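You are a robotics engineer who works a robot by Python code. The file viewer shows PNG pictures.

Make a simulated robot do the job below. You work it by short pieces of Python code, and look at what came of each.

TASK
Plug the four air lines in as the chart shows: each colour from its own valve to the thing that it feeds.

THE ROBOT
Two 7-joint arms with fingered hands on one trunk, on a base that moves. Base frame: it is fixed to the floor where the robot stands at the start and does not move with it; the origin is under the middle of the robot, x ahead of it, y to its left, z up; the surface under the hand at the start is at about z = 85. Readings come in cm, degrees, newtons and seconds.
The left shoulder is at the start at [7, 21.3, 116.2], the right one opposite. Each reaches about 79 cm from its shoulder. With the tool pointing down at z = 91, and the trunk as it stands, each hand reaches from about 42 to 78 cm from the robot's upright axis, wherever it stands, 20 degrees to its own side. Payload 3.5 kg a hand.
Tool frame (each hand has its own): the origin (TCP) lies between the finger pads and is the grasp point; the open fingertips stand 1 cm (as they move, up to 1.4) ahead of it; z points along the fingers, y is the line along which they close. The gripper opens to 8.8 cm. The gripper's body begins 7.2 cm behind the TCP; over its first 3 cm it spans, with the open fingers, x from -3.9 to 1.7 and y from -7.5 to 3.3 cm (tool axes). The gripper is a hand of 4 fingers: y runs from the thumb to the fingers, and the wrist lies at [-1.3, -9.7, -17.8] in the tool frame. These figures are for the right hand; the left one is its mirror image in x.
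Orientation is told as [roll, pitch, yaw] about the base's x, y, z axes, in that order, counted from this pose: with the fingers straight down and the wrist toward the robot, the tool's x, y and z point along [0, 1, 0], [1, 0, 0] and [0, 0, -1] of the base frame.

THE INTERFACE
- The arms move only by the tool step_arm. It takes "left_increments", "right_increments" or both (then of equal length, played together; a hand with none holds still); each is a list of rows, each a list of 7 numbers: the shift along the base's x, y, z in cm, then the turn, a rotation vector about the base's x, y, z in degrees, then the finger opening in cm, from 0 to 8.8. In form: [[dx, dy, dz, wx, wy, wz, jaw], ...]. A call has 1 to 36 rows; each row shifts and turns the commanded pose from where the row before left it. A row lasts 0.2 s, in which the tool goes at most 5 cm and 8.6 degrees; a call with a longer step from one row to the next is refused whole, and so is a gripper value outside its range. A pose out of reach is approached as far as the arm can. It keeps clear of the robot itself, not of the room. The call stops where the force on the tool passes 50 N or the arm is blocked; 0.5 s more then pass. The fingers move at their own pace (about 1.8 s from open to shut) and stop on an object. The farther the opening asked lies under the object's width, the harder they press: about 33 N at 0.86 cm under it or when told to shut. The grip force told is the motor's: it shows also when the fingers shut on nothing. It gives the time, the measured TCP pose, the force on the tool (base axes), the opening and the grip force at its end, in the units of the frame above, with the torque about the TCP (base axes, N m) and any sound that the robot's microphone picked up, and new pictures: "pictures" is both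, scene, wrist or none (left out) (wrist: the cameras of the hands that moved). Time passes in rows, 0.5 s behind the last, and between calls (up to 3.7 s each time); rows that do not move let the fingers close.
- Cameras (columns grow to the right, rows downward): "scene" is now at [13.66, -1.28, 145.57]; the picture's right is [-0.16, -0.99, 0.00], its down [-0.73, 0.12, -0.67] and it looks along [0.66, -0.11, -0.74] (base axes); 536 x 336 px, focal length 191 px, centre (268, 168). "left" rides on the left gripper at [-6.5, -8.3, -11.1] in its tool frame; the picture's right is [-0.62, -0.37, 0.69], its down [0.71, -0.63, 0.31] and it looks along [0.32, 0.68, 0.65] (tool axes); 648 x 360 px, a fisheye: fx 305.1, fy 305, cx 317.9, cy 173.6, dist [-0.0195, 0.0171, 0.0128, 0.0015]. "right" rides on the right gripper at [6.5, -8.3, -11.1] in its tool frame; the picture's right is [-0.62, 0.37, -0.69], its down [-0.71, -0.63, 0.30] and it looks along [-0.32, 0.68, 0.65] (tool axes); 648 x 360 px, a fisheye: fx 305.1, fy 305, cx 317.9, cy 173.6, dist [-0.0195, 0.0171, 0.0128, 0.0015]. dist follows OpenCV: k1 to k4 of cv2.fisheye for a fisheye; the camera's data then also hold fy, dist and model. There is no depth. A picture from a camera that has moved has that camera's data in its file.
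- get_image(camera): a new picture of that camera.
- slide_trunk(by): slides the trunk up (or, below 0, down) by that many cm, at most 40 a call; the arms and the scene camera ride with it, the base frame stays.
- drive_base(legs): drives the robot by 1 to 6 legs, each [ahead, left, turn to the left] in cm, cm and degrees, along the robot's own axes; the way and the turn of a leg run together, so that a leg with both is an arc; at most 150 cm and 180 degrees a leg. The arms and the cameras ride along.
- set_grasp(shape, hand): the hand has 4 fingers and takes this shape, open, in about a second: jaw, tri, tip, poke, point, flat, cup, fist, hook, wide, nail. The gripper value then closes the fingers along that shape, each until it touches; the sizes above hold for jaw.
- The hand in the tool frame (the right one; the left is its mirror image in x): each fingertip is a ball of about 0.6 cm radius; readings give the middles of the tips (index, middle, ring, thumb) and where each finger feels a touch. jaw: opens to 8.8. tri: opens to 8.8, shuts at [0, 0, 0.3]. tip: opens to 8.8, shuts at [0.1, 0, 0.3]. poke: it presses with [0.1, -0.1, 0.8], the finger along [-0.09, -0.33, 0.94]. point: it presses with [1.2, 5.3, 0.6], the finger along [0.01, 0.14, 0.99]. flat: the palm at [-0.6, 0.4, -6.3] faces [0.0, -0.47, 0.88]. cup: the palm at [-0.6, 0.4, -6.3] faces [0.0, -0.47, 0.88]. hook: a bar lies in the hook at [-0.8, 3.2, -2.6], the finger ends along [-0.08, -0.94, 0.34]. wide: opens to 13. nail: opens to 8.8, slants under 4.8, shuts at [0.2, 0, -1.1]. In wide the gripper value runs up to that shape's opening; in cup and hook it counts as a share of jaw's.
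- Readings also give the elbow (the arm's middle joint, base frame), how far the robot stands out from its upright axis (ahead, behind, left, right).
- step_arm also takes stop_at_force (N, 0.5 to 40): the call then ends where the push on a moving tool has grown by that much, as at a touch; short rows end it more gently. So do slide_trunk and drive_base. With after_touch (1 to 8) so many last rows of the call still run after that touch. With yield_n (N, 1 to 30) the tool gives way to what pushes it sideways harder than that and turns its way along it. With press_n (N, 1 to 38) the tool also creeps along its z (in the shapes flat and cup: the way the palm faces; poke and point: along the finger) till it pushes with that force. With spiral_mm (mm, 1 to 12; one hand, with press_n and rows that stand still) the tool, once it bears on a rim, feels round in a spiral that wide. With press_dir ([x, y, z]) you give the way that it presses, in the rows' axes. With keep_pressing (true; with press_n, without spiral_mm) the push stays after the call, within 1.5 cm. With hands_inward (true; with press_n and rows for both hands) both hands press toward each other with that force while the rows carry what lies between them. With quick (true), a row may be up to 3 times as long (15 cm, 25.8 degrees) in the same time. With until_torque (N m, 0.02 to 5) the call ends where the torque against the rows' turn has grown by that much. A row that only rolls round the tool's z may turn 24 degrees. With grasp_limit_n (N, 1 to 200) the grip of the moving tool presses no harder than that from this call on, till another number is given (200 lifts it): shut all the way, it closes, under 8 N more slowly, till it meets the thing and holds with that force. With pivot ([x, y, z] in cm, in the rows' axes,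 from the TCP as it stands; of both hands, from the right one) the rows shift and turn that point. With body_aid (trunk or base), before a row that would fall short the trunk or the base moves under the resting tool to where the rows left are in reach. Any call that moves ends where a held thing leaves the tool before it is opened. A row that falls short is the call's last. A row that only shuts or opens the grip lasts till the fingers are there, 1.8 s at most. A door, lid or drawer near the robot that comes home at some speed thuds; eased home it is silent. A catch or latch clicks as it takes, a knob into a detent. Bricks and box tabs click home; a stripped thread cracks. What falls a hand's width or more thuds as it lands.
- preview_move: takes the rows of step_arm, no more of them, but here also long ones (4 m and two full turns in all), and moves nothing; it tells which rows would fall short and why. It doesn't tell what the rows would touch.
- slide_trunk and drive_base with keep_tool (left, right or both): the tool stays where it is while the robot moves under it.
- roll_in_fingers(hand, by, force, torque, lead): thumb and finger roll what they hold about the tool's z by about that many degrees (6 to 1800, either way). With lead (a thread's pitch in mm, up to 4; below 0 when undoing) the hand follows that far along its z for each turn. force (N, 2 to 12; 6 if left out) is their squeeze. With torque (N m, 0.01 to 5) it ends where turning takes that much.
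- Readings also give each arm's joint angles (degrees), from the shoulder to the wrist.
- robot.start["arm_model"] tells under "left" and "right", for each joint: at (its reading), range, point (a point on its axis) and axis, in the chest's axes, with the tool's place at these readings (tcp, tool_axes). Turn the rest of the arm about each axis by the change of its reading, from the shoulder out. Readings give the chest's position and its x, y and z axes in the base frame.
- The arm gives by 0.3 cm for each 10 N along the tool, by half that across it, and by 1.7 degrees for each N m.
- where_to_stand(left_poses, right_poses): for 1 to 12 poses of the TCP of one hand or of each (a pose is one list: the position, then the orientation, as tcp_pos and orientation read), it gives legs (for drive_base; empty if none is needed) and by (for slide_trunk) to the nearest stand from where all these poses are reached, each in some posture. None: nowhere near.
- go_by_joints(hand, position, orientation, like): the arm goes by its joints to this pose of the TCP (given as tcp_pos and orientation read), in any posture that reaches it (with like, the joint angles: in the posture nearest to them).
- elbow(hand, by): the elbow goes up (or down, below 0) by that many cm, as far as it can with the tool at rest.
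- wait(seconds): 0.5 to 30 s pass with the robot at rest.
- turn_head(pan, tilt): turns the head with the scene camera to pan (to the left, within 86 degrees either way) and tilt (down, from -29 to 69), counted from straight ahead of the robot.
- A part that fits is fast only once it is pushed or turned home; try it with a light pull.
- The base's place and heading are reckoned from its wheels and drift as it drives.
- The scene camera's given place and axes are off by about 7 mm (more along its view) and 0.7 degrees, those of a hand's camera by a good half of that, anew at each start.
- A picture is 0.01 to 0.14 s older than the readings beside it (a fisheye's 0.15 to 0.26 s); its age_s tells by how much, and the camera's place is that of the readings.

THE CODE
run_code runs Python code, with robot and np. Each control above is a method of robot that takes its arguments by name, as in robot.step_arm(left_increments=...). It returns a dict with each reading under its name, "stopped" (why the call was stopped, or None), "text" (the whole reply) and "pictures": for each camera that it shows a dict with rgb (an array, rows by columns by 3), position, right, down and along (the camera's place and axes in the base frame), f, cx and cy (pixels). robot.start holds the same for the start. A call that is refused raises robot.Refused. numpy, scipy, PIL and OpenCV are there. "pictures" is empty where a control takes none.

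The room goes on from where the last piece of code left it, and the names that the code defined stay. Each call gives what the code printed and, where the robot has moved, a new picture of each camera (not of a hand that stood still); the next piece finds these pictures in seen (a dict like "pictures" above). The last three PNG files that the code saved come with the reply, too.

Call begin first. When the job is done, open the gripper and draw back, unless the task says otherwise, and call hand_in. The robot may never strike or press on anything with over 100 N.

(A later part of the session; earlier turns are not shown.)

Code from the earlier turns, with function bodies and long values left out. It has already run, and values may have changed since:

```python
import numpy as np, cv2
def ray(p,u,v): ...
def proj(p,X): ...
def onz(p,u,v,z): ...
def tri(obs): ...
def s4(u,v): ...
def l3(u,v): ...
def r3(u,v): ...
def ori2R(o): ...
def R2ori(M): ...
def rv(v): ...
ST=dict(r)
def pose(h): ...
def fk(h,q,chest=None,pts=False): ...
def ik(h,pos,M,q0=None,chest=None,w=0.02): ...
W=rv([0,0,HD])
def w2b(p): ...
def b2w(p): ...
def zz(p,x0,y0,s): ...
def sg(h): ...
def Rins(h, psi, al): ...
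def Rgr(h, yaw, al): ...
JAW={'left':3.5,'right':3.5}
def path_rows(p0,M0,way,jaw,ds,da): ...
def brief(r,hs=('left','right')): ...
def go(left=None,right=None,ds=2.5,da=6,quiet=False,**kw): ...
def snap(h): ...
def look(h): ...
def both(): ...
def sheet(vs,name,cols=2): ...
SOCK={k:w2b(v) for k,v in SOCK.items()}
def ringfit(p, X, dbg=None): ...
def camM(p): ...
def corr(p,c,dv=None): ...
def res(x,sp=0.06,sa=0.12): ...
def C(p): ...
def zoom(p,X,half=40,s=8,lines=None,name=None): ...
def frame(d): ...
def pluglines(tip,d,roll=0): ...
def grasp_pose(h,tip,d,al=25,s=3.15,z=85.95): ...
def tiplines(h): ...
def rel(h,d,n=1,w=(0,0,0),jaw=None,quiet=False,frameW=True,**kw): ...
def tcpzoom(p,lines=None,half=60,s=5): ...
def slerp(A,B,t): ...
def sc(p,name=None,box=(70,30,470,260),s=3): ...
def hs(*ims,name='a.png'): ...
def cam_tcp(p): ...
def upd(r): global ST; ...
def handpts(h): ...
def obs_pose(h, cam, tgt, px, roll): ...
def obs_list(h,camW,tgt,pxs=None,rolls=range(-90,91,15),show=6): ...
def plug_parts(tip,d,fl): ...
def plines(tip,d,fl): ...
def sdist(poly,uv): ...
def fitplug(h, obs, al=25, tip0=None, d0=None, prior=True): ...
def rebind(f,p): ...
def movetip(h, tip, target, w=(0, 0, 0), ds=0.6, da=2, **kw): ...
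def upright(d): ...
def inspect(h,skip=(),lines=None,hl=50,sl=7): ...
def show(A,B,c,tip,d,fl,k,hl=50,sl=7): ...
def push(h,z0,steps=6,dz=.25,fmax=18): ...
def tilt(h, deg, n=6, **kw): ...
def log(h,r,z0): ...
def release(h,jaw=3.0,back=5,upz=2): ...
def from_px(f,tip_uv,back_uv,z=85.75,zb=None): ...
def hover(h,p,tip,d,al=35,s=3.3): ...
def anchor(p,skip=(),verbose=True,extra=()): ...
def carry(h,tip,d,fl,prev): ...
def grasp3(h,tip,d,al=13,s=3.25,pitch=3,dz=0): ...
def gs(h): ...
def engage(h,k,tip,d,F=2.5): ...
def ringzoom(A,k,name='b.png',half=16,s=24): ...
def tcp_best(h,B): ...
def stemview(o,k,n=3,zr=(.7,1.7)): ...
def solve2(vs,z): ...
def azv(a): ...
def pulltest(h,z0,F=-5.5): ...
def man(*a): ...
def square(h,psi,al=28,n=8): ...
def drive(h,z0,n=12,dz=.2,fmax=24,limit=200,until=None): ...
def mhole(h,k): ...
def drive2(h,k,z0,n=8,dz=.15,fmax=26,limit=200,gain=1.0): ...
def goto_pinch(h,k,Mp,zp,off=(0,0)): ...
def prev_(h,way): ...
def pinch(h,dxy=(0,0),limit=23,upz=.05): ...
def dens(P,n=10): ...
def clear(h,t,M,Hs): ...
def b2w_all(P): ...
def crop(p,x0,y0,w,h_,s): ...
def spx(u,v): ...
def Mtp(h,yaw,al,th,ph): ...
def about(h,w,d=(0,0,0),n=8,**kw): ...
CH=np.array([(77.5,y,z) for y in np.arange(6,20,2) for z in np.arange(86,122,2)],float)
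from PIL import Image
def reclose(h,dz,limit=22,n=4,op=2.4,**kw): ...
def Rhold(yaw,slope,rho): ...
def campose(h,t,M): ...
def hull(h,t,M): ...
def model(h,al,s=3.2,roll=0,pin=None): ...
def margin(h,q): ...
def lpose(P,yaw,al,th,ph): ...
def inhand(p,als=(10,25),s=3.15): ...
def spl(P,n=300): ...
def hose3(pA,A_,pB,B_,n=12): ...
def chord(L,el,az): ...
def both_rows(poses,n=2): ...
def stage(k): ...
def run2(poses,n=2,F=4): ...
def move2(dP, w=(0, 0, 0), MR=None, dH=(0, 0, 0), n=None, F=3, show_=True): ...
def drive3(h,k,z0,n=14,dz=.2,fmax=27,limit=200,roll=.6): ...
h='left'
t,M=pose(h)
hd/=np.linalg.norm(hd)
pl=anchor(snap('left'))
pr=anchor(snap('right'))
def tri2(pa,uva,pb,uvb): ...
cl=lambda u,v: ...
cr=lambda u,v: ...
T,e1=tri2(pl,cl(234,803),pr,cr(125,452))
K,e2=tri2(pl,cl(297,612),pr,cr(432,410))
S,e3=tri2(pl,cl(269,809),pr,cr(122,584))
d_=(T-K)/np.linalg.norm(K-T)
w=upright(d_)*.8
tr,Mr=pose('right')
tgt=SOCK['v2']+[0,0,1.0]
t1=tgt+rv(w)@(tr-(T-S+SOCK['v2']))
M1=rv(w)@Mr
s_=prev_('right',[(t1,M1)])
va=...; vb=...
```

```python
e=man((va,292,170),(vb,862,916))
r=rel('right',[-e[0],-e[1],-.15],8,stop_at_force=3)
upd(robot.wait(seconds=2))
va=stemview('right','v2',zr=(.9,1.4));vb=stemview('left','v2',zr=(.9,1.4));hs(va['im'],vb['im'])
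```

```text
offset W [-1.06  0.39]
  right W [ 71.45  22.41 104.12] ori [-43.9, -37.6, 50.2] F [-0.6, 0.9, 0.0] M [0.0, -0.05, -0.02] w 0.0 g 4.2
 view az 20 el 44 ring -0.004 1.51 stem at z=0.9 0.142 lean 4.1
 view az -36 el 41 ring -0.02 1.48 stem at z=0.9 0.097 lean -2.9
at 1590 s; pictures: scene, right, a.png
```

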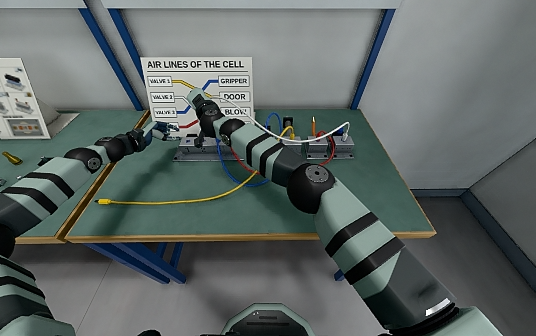

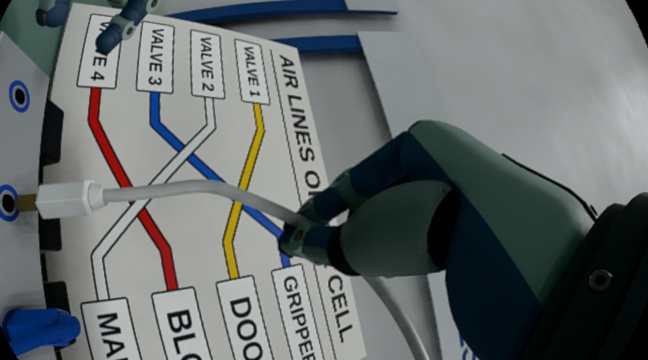

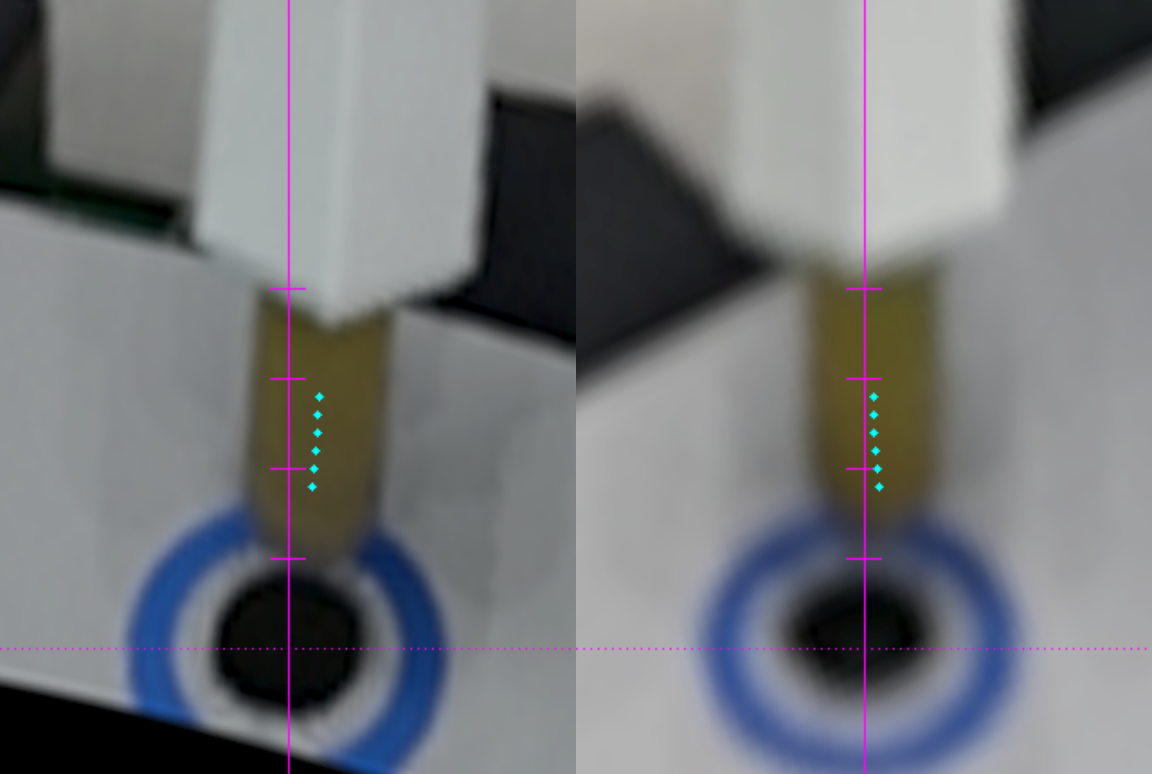

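```python
e=man((va,287,312),(vb,861,875))
r=rel('right',[-e[0],-e[1],-.42],5,stop_at_force=3)
upd(robot.wait(seconds=2))
va=stemview('right','v2',zr=(.6,1.1));vb=stemview('left','v2',zr=(.6,1.1));hs(va['im'],vb['im'])
```

```text
offset W [ 0.05 -0.13]
  right W [ 71.29  22.7  103.74] ori [-43.9, -37.6, 50.2] F [-0.8, 0.1, -0.6] M [-0.01, 0.0, -0.02] w 0.0 g 3.8
 view az 18 el 43 ring -0.001 1.5 stem at z=0.6 -0.166 lean 7.7
 view az -36 el 41 ring -0.019 1.47 stem at z=0.6 -0.138 lean 0.7
at 1593 s; pictures: scene, right, a.png
```

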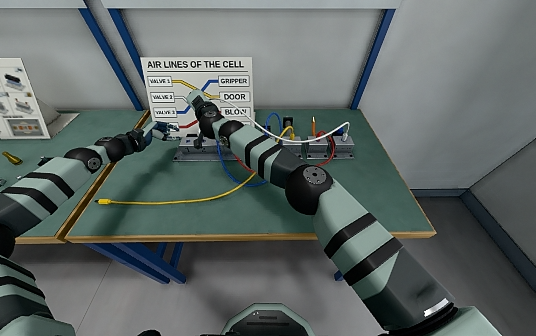

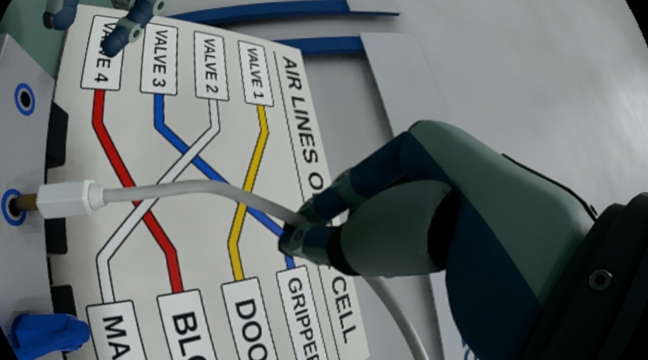

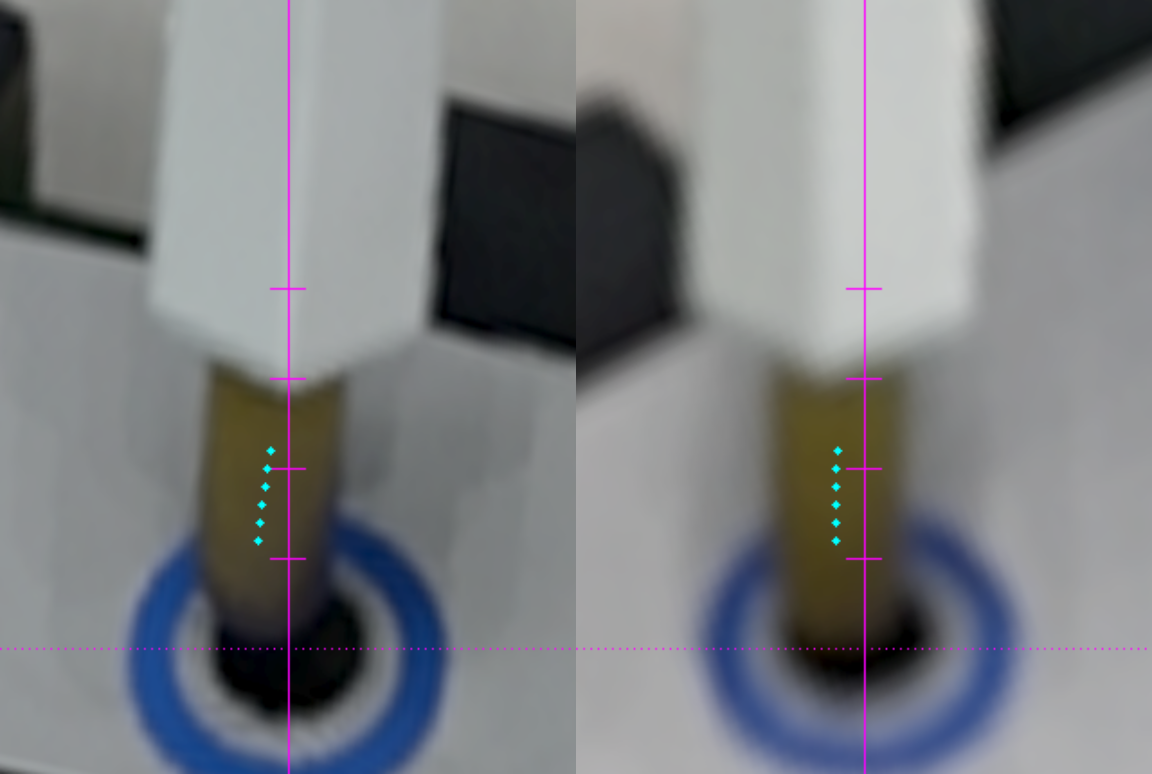

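```python
e=man((va,288,264),(vb,861,838))
r=rel('right',[-e[0]*.5,-e[1]*.5,0],2)
upd(robot.wait(seconds=2))
va=stemview('right','v2',zr=(.6,1.1));vb=stemview('left','v2',zr=(.6,1.1));hs(va['im'],vb['im'])
```

```text
offset W [0.02 0.15]
  right W [ 71.41  22.52 103.92] ori [-43.9, -37.6, 50.2] F [0.3, 0.8, -0.9] M [0.01, 0.01, 0.0] w 0.0 g 4.1
 view az 19 el 44 ring 0.033 1.51 stem at z=0.6 -0.083 lean 6.5
 view az -36 el 41 ring -0.018 1.47 stem at z=0.6 -0.077 lean -0.7
at 1596 s; pictures: scene, a.png
```

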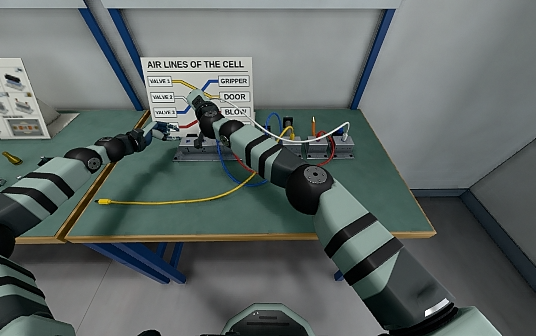

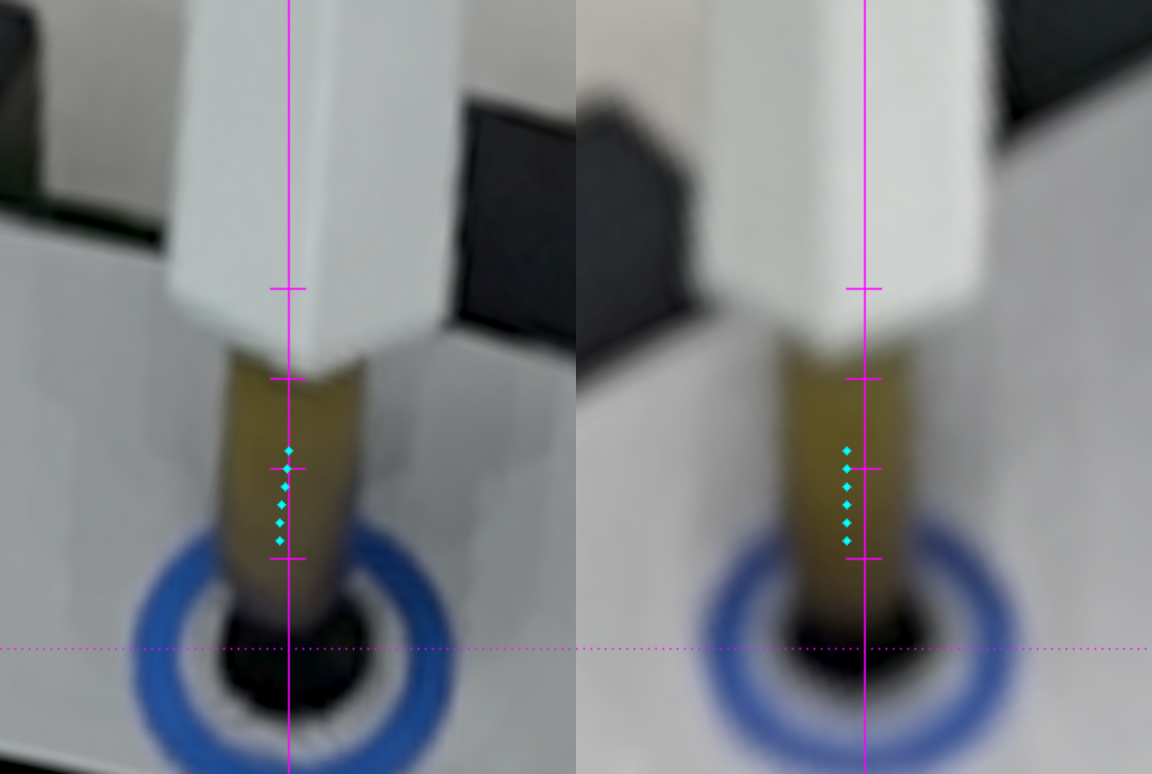

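```python
r=rel('right',[0,-.06,-.1],2,quiet=True)
r=rel('right',[0,0,-.9],12,stop_at_force=3)
upd(robot.wait(seconds=1))
va=stemview('right','v2',zr=(.1,.5));vb=stemview('left','v2',zr=(.1,.5));hs(va['im'],vb['im'])
```

```text
right W [ 71.28  22.59 102.7 ] ori [-44.3, -37.1, 50.5] F [0.3, -0.2, -0.1] M [0.03, 0.0, 0.01] w 0.0 g 4.1
 view az 19 el 41 ring -0.002 1.5 stem at z=0.1 -0.002 lean -10.8
 view az -36 el 41 ring -0.009 1.46 stem at z=0.1 -0.1 lean -1.2
at 1601 s; pictures: scene, right, a.png
```

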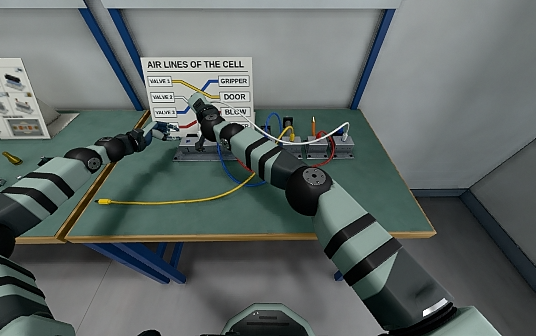

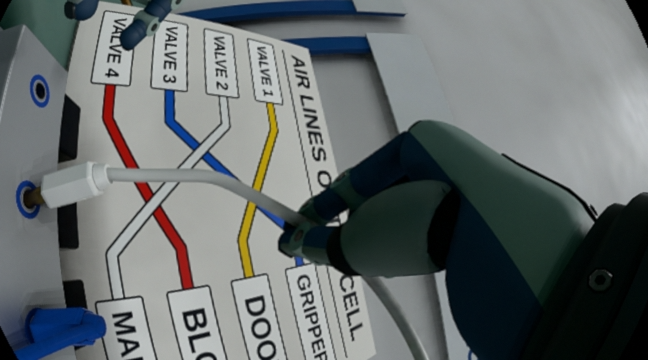

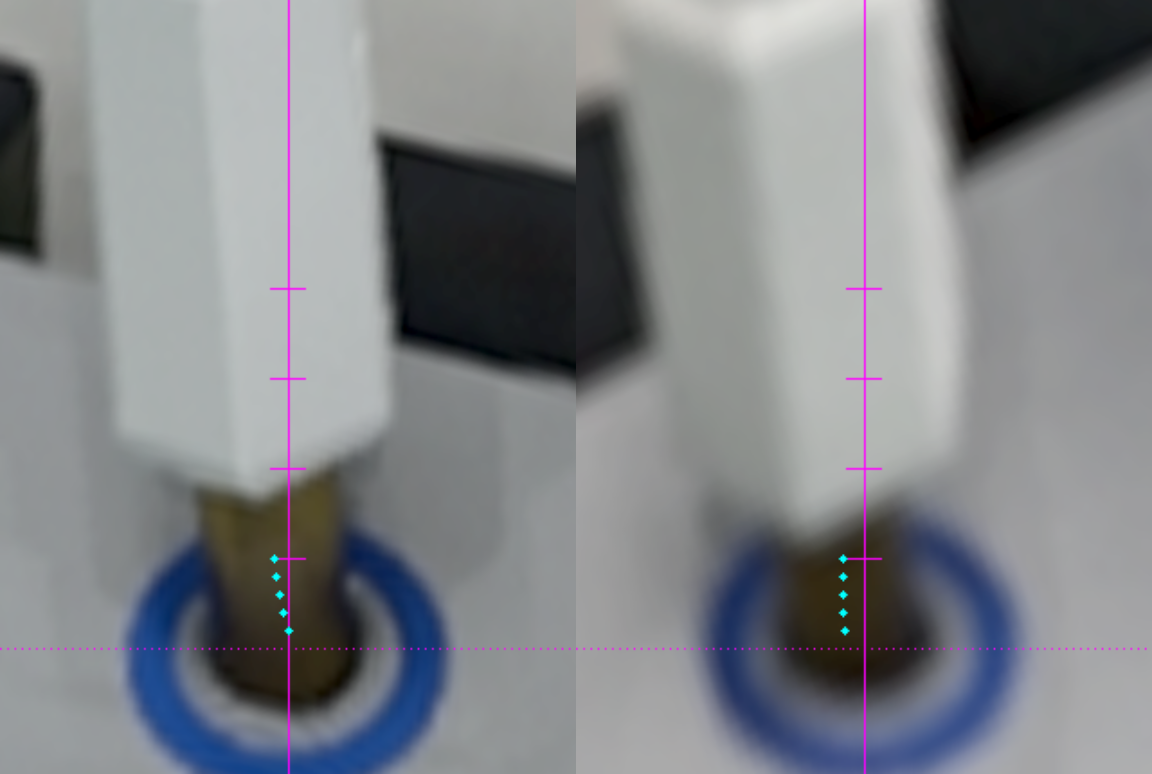

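```python
r=rel('right',[-.5,-1.0,-.15],10,stop_at_force=3)
upd(robot.wait(seconds=1))
va=stemview('right','v2',zr=(.1,.5));vb=stemview('left','v2',zr=(.1,.5));hs(va['im'],vb['im'])
```

```text
right W [ 70.73  21.5  102.69] ori [-44.3, -37.1, 50.5] F [0.4, 0.1, 0.2] M [0.0, 0.01, -0.01] w 0.0 g 4.0
 view az 22 el 39 ring -0.041 1.47 stem at z=0.1 0.034 lean -10.7
 view az -36 el 41 ring -0.02 1.46 stem at z=0.1 -0.028 lean 22.8
at 1605 s; pictures: scene, right, a.png
```

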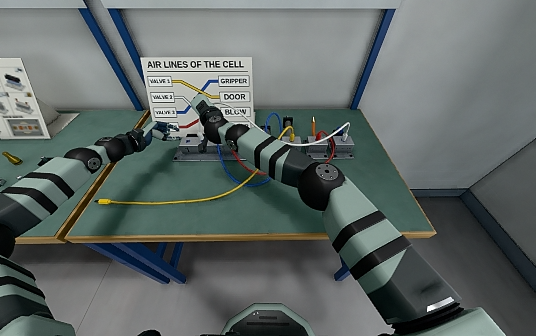

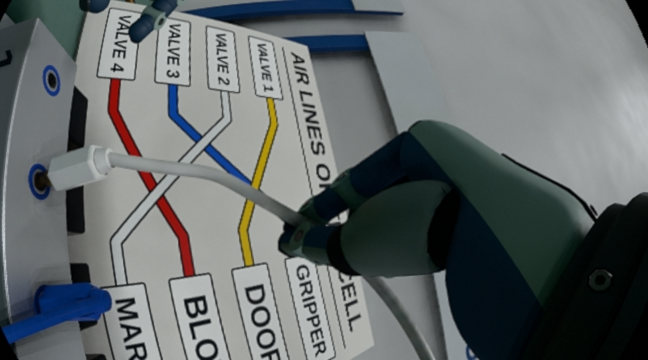

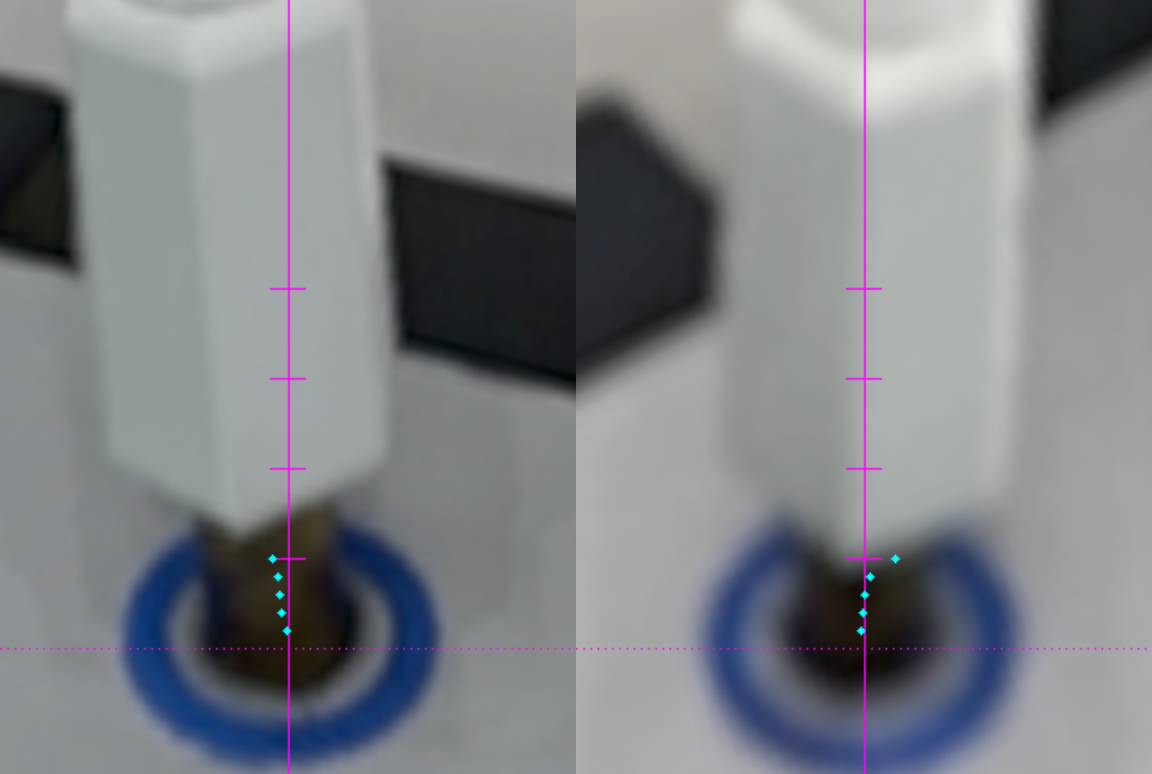

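```python
h='left'
PRh=hull('right',*pose('right'))
for psi in (85,95,102):
    Mp=Rins(h,psi,30); tp=SOCK['v2']+[0,0,3.1]-Mp@[0,-.1,.25]
    q,e=ik(h,tp,Mp);q2,e2=ik(h,tp-[0,0,2],Mp); print(psi,q.round(),round(e,2),round(e2,2),clear(h,tp,Mp,[PRh,CH]))
Mp=Rins(h,97,30); hd=Mp[:,2].copy();hd[2]=0;hd/=np.linalg.norm(hd); Mp=rv(hd*3)@Mp
tp=SOCK['v2']+W@[-.25,.1,3.1]-Mp@[0,-.1,.25]
way=[(tp-hd*4+[0,0,1],Mp)]
s_=prev_(h,way+[(tp,Mp)]);print(s_)
if s_.startswith('every'):
    JAW[h]=3.2
    go(left=way,ds=.8,da=3,stop_at_force=3)
    go(left=(tp,Mp),ds=.4,da=3,stop_at_force=3)
    upd(robot.wait(seconds=.5))
    print('pinch offset',(pose(h)[0]+Mp@[0,-.1,.25]-SOCK['v2'])@W)
    va=stemview('right','v2',zr=(.1,.5));pl=snap(h);hs(va['im'],tcpzoom(pl,plines(*model(h,30,3.5,0,pin=[0,-.1,.25])),half=55,s=7)[0])
```

```text
85 [ 96.  44.  54.  54.  -9. -36.  -9.] 0.0 0.0 [7.4, 9.8]
95 [ 88.  36.  66.  31.  -3. -58. -18.] 0.0 0.0 [8.0, 9.3]
102 [ 84.  27.  69.  11.   0. -73. -23.] 1.14 1.38 [8.1, 9.0]
left hand would fall short: row 5 (row 5: the arm is stretched; short by 0.4 cm and 3.0 degrees; another posture of the arm reaches the last pose; with body_aid the robot looks for a place from which the rows are in reach)
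at 1605 s; pictures: scene
```

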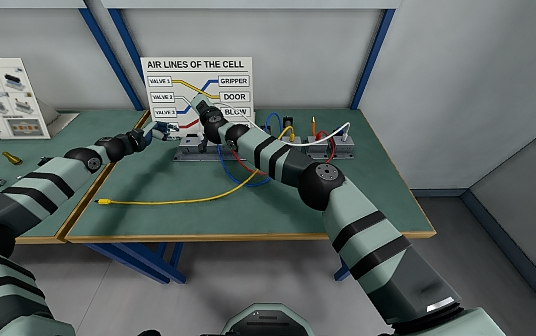

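```python
tr,Mr=pose('right');pv=SOCK['v2']-tr
rows=[[0,0,-.01,0,0,1.0,JAW['right']]]*16
print(robot.preview_move(right_increments=rows,pivot=[float(x) for x in pv])['text'][:200] if False else ik('right',SOCK['v2']+rv([0,0,16])@(-pv),rv([0,0,16])@Mr))
r=rel('right',[0,0,-.15],16,w=[0,0,16],pivot=[float(x) for x in pv],stop_at_force=3)
upd(robot.wait(seconds=1))
va=stemview('right','v2',zr=(.1,.5));vb=stemview('left','v2',zr=(.1,.5));hs(va['im'],vb['im'])
```

```text
(array([  94.18,  -17.5 ,   71.53,   30.08,    0.3 ,    4.03, -104.42]), np.float64(0.0074143267998120835))
  right W [ 71.93  22.08 102.52] ori [-44.2, -37.5, 66.5] F [0.1, -0.2, 0.6] M [0.0, -0.03, 0.0] w 0.0 g 3.4
 view az 39 el 39 ring -0.015 1.47 stem at z=0.1 0.017 lean -7.6
 view az -36 el 41 ring -0.003 1.45 stem at z=0.1 0.072 lean -15.1
at 1610 s; pictures: scene, right, a.png
```

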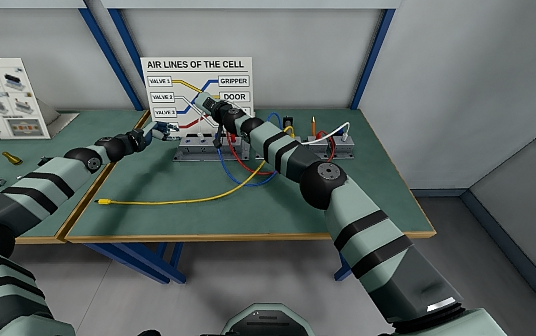

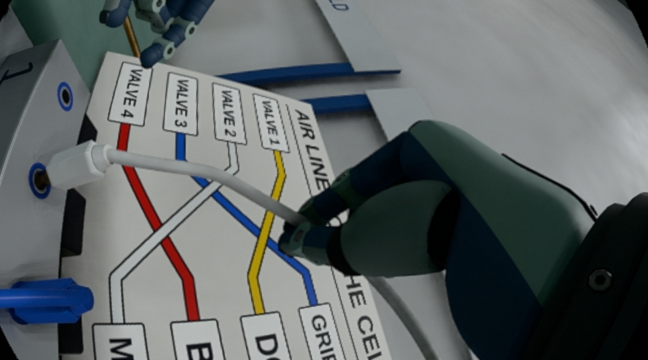

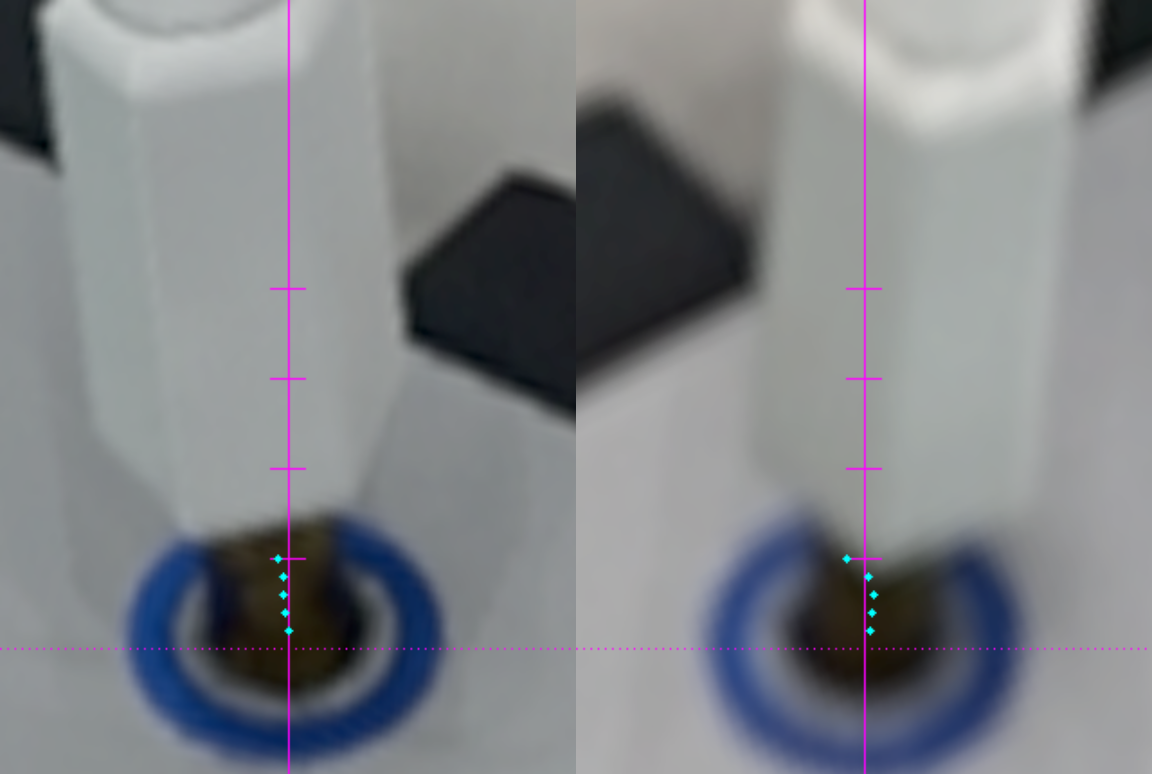

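```python
Mp=Rins(h,86,30); hd=Mp[:,2].copy();hd[2]=0;hd/=np.linalg.norm(hd); Mp=rv(hd*3)@Mp
tp=SOCK['v2']+W@[-.35,.0,3.1]-Mp@[0,-.1,.25]
way=[(tp-hd*4+[0,0,1],Mp)]
s_=prev_(h,way+[(tp,Mp),(tp+W@[.4,0,-2.5],Mp)]);print(s_)
if s_.startswith('every'):
    JAW[h]=3.2
    go(left=way,ds=.8,da=3,stop_at_force=3)
    go(left=(tp,Mp),ds=.4,da=3,stop_at_force=3)
    upd(robot.wait(seconds=.5))
    print('pinch offset',(pose(h)[0]+Mp@[0,-.1,.25]-SOCK['v2'])@W)
    va=stemview('right','v2',zr=(.1,.5));pl=snap(h);hs(va['im'],tcpzoom(pl,plines(*model(h,30,3.5,0,pin=[0,-.1,.25])),half=55,s=7)[0])
```

```text
every row is in reach
  left W [68.4  29.65 94.25] ori [-60.0, -3.2, -5.4] F [0.1, 0.7, -0.8] M [-0.01, -0.04, 0.01] w 3.16 g 0.0
  left W [68.63 25.87 92.98] ori [-59.9, -2.6, -5.4] F [0.0, -0.3, 0.1] M [-0.03, 0.02, 0.0] w 3.16 g 0.1
pinch offset [-0.41  0.14  2.9 ]
 view az 40 el 38 ring 0.202 1.49 stem at z=0.1 -0.007 lean 10.0
at 1615 s; pictures: scene, left, a.png
```

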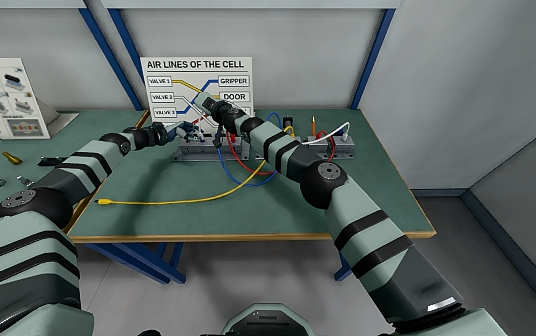

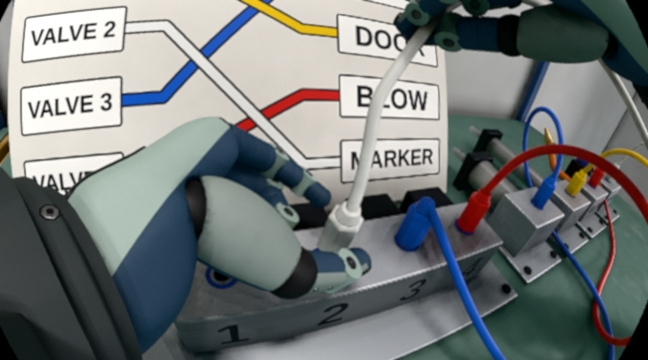

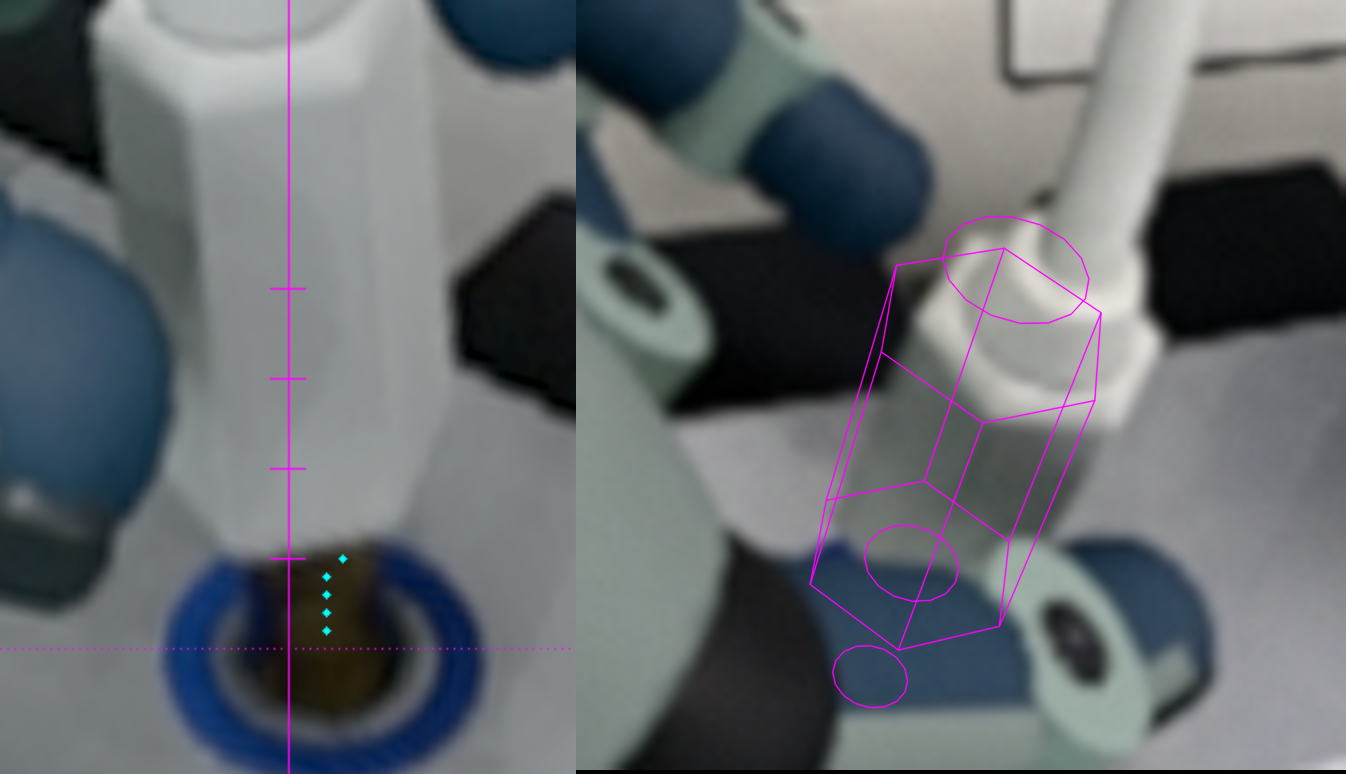

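```python
r=rel(h,[0,-.17,.1],2,quiet=True)
r=rel(h,[0,0,0],3,jaw=2.0,quiet=True,grasp_limit_n=5)
for lim in (5,10):
    r=rel(h,[0,0,0],3,jaw=0.0,quiet=True,grasp_limit_n=lim);gs(h);log(h,r,93.0)
t,M=pose(h)
for c_ in ST.get(h+'_touch',[]):
    if c_: print(((t+M@np.array(c_)-SOCK['v2'])@W).round(2))
va=stemview('right','v2',zr=(.1,.5));pl=snap(h);hs(va['im'],tcpzoom(pl,plines(*model(h,30,3.5,0)),half=55,s=7)[0])
```

```text
grip 4.9 w 0.61 tips [[0.02, 1.12, 0.34], [-0.03, -1.14, 0.29]] touch [[-0.03, 0.73, 0.39], [-0.14, -0.8, 0.4]]
W [68.78 25.71 93.09] depth -0.09 F [-0.9  0.   0.6] M [-0.01  0.02  0.  ] g 4.9  [0.02, 1.12, 0.34] [-0.03, -1.14, 0.29] [] 
   grip 10.2 w 0.64 tips [[0.03, 0.98, 0.4], [-0.03, -1.14, 0.29]] touch [[-0.05, 0.75, 0.43], [0.02, -0.75, 0.3]]
W [68.78 25.7  93.09] depth -0.09 F [0.3 0.  0.1] M [-0.01  0.01 -0.01] g 10.2  [0.03, 0.98, 0.4] [-0.03, -1.14, 0.29] [] 
[ 0.61 -0.18  2.99]
[-0.9  -0.14  2.92]
 view az 40 el 38 ring 0.211 1.49 stem at z=0.1 -0.002 lean -2.0
at 1620 s; pictures: scene, left, a.png
```

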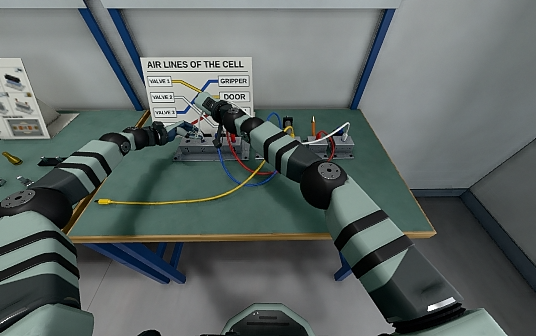

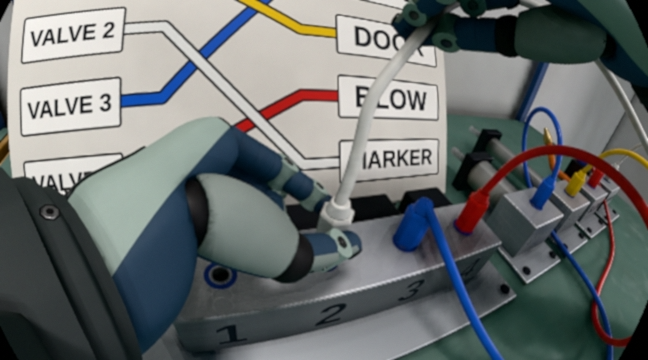

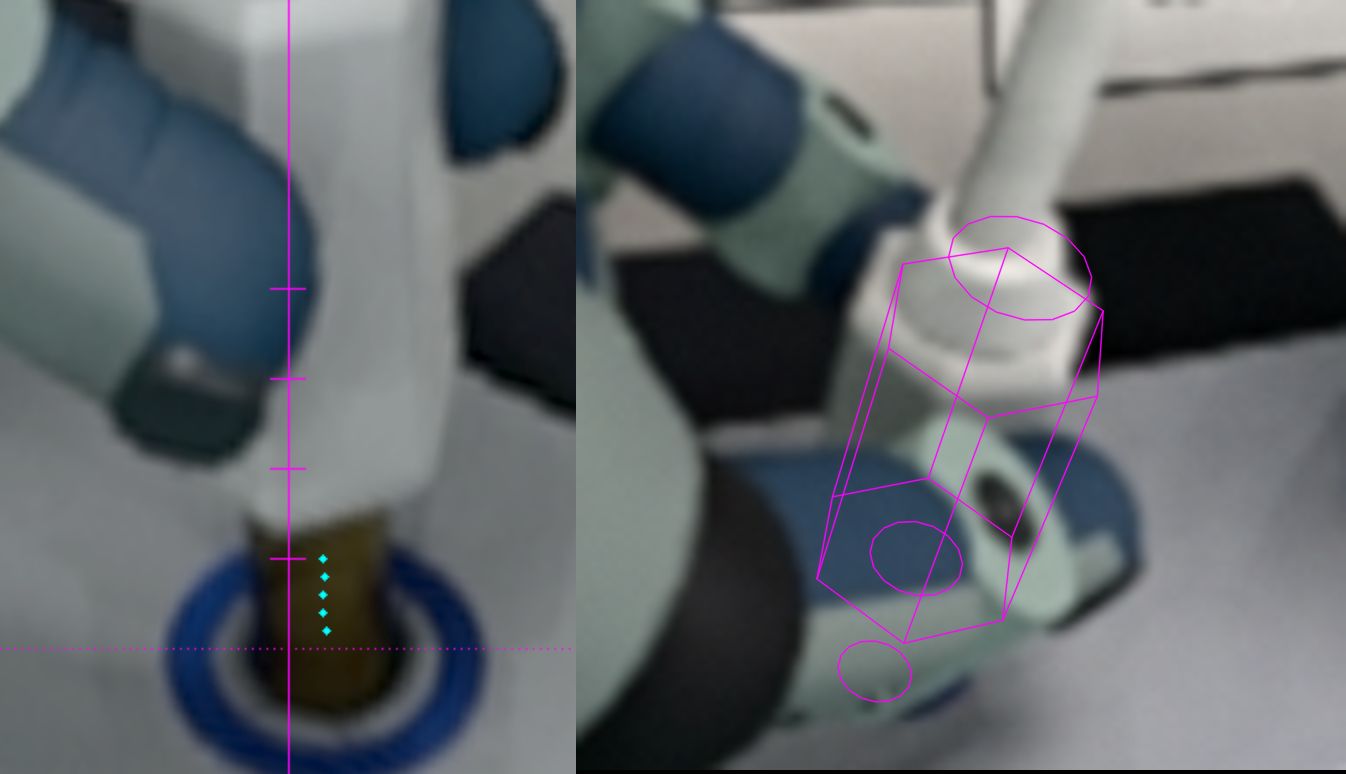

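```python
z0=93.35
r=rel(h,[.12,0,-.15],2,quiet=True,grasp_limit_n=18);log(h,r,z0)
r=drive(h,z0,n=8,dz=.16,fmax=6.5,limit=20)
va=stemview('right','v2',zr=(.1,.5));pl=snap(h);hs(va['im'],tcpzoom(pl,plines(*model(h,30,3.5,0)),half=55,s=7)[0])
```

```text
W [68.92 25.47 93.1 ] depth 0.25 F [-1.7  0.2  0.8] M [0.01 0.01 0.01] g 18.2  [-0.07, 1.0, 0.41] [-0.04, -1.12, 0.33] [] 
W [68.88 25.57 92.85] depth 0.5 F [-1.3  0.7  2.2] M [ 0.02 -0.01  0.  ] g 19.9  [-0.07, 1.0, 0.41] [-0.1, -1.03, 0.3] [] 
W [68.82 25.59 92.82] depth 0.53 F [ 0.4 -0.   1.9] M [ 0.02 -0.02  0.  ] g 19.9  [-0.07, 1.0, 0.41] [-0.1, -1.03, 0.3] [] 
W [68.78 25.7  92.77] depth 0.58 F [0.1 0.2 4.1] M [ 0.01 -0.02  0.02] g 20.6  [-0.07, 1.0, 0.41] [-0.27, -1.1, 0.32] [] 
W [68.91 25.62 92.7 ] depth 0.65 F [ 0.  -0.1  5.8] M [-0.03  0.04 -0.01] g 19.5  [-0.07, 1.0, 0.41] [-0.27, -1.1, 0.32] [] 
W [68.89 25.67 92.38] depth 0.97 F [ 1.3 -0.5  4.6] M [-0.04  0.02  0.02] g 20.0  [-0.07, 1.0, 0.41] [-0.27, -1.1, 0.32] [] 
W [69.   25.58 92.27] depth 1.08 F [ 1.  -0.6  5.5] M [ 0.02 -0.01  0.  ] g 20.5  [-0.07, 1.0, 0.41] [-0.27, -1.1, 0.32] [] 
W [68.98 25.68 92.34] depth 1.01 F [ 1.3 -1.8  6.6] M [-0.01 -0.   -0.02] g 20.3  [-0.07, 1.0, 0.41] [-0.27, -1.1, 0.32] [] 
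 view az 39 el 38 ring 0.188 1.5 stem at z=0.1 0.262 lean -53.2
at 1624 s; pictures: scene, left, a.png
```

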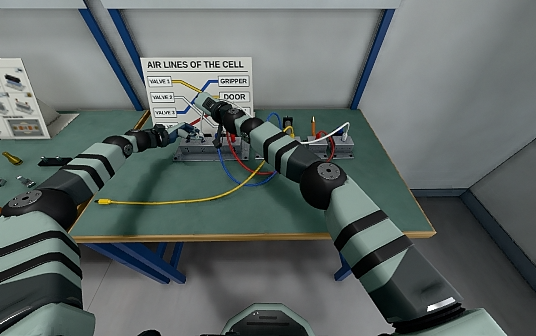

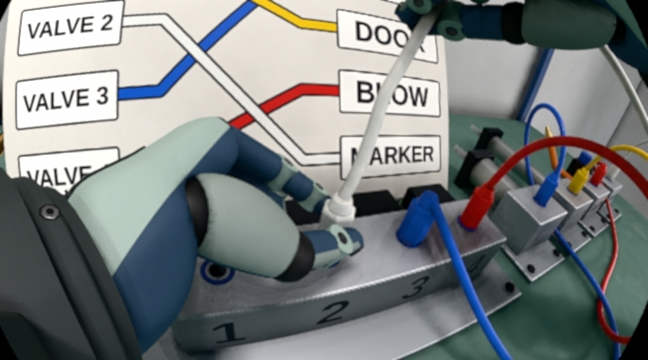

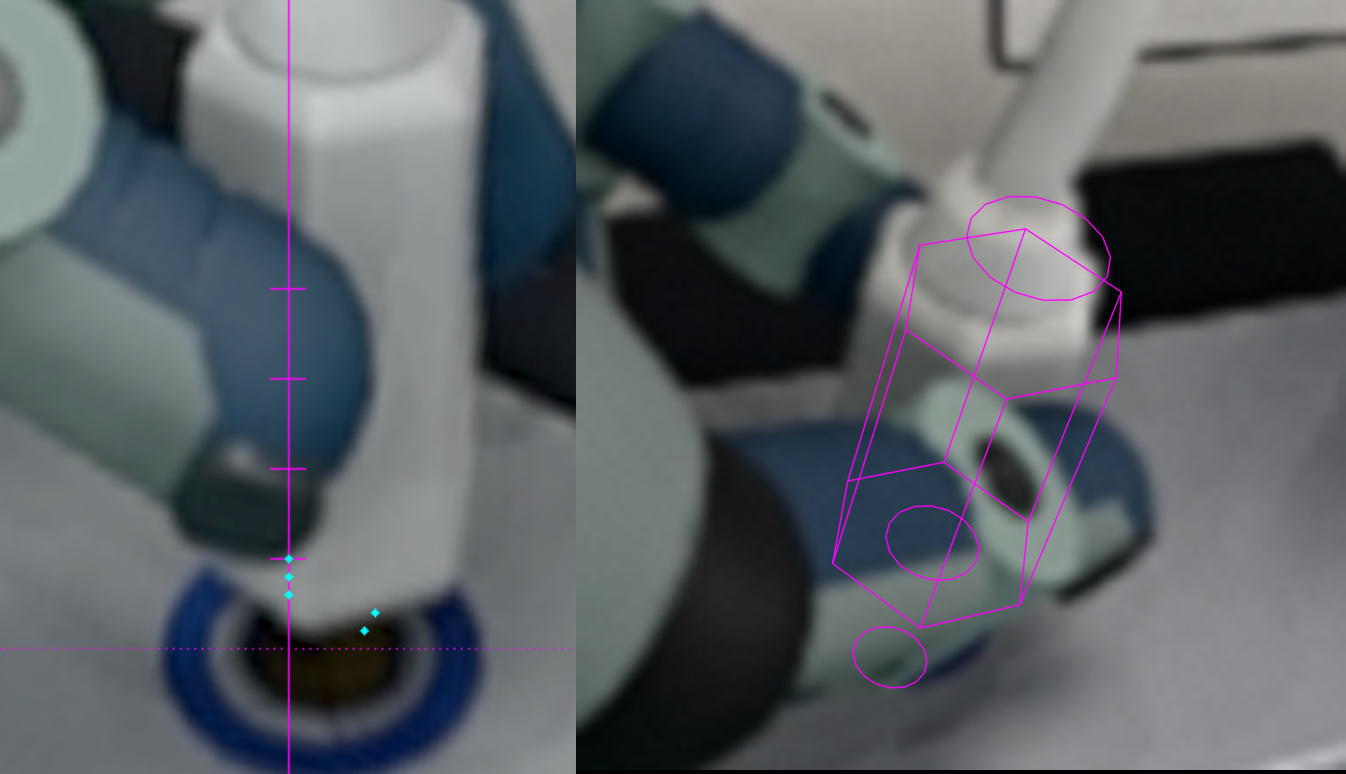

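```python
rel('right',[0,0,-.7],3,quiet=True,grasp_limit_n=4)
r=rel(h,[0,0,.45],3,quiet=True,grasp_limit_n=8);log(h,r,z0)
rel(h,[0,0,0],3,jaw=2.4,quiet=True);gs(h)
Mp=Rins(h,86,32); hd=Mp[:,2].copy();hd[2]=0;hd/=np.linalg.norm(hd); Mp=rv(hd*4)@Mp
goto_pinch(h,'v2',Mp,2.75,off=(-.1,.05))
i0=stemview('right','v2',zr=(.1,.5))['im']
for lim in (7,15):
    r=rel(h,[0,0,0],3,jaw=0.0,quiet=True,grasp_limit_n=lim);gs(h);log(h,r,z0)
t,M=pose(h)
for c_ in ST.get(h+'_touch',[]):
    if c_: print(((t+M@np.array(c_)-SOCK['v2'])@W).round(2))
va=stemview('right','v2',zr=(.1,.5));pl=snap(h);hs(i0,va['im'],tcpzoom(pl,plines(*model(h,32,3.6,0)),half=55,s=7)[0])
```

```text
W [68.82 25.64 92.24] depth 1.11 F [ 0.5 -0.4  1.7] M [-0.02  0.05  0.04] g 8.0  [-0.22, 0.98, 0.43] [-0.02, -1.21, 0.32] [] 
   grip 0.0 w 2.39 tips [[-0.02, 1.85, 0.32], [0.06, -1.87, 0.2]] touch []
pinch offset [-0.03 -0.06  2.92] [-0.5, -0.5, -0.3] None
pinch offset [-0.17  0.19  2.73] [-0.3, -0.8, 0.0] None
 view az 39 el 37 ring -0.018 1.44 stem at z=0.1 0.216 lean -30.1
   grip 6.8 w 0.94 tips [[-0.11, 0.89, 0.4], [-0.01, -1.31, 0.34]] touch [[-0.09, 0.69, 0.3], [-0.03, -0.86, 0.31]]
W [68.86 25.96 92.82] depth 0.53 F [-1.  -0.6 -0.1] M [0.02 0.01 0.01] g 6.8  [-0.11, 0.89, 0.4] [-0.01, -1.31, 0.34] [] 
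   grip 14.8 w 0.83 tips [[-0.04, 1.01, 0.36], [0.01, -1.21, 0.19]] touch [[-0.05, 0.8, 0.29], [-0.03, -0.78, 0.34]]
W [68.86 25.93 92.88] depth 0.47 F [-1.7 -0.3 -0.4] M [ 0.02 -0.01  0.  ] g 14.8  [-0.04, 1.01, 0.36] [0.01, -1.21, 0.19] [] 
[0.73 0.17 2.86]
[-0.84  0.03  2.71]
 view az 39 el 37 ring 0.014 1.49 stem at z=0.1 0.12 lean -24.1
at 1634 s; pictures: scene, right, left, a.png
```

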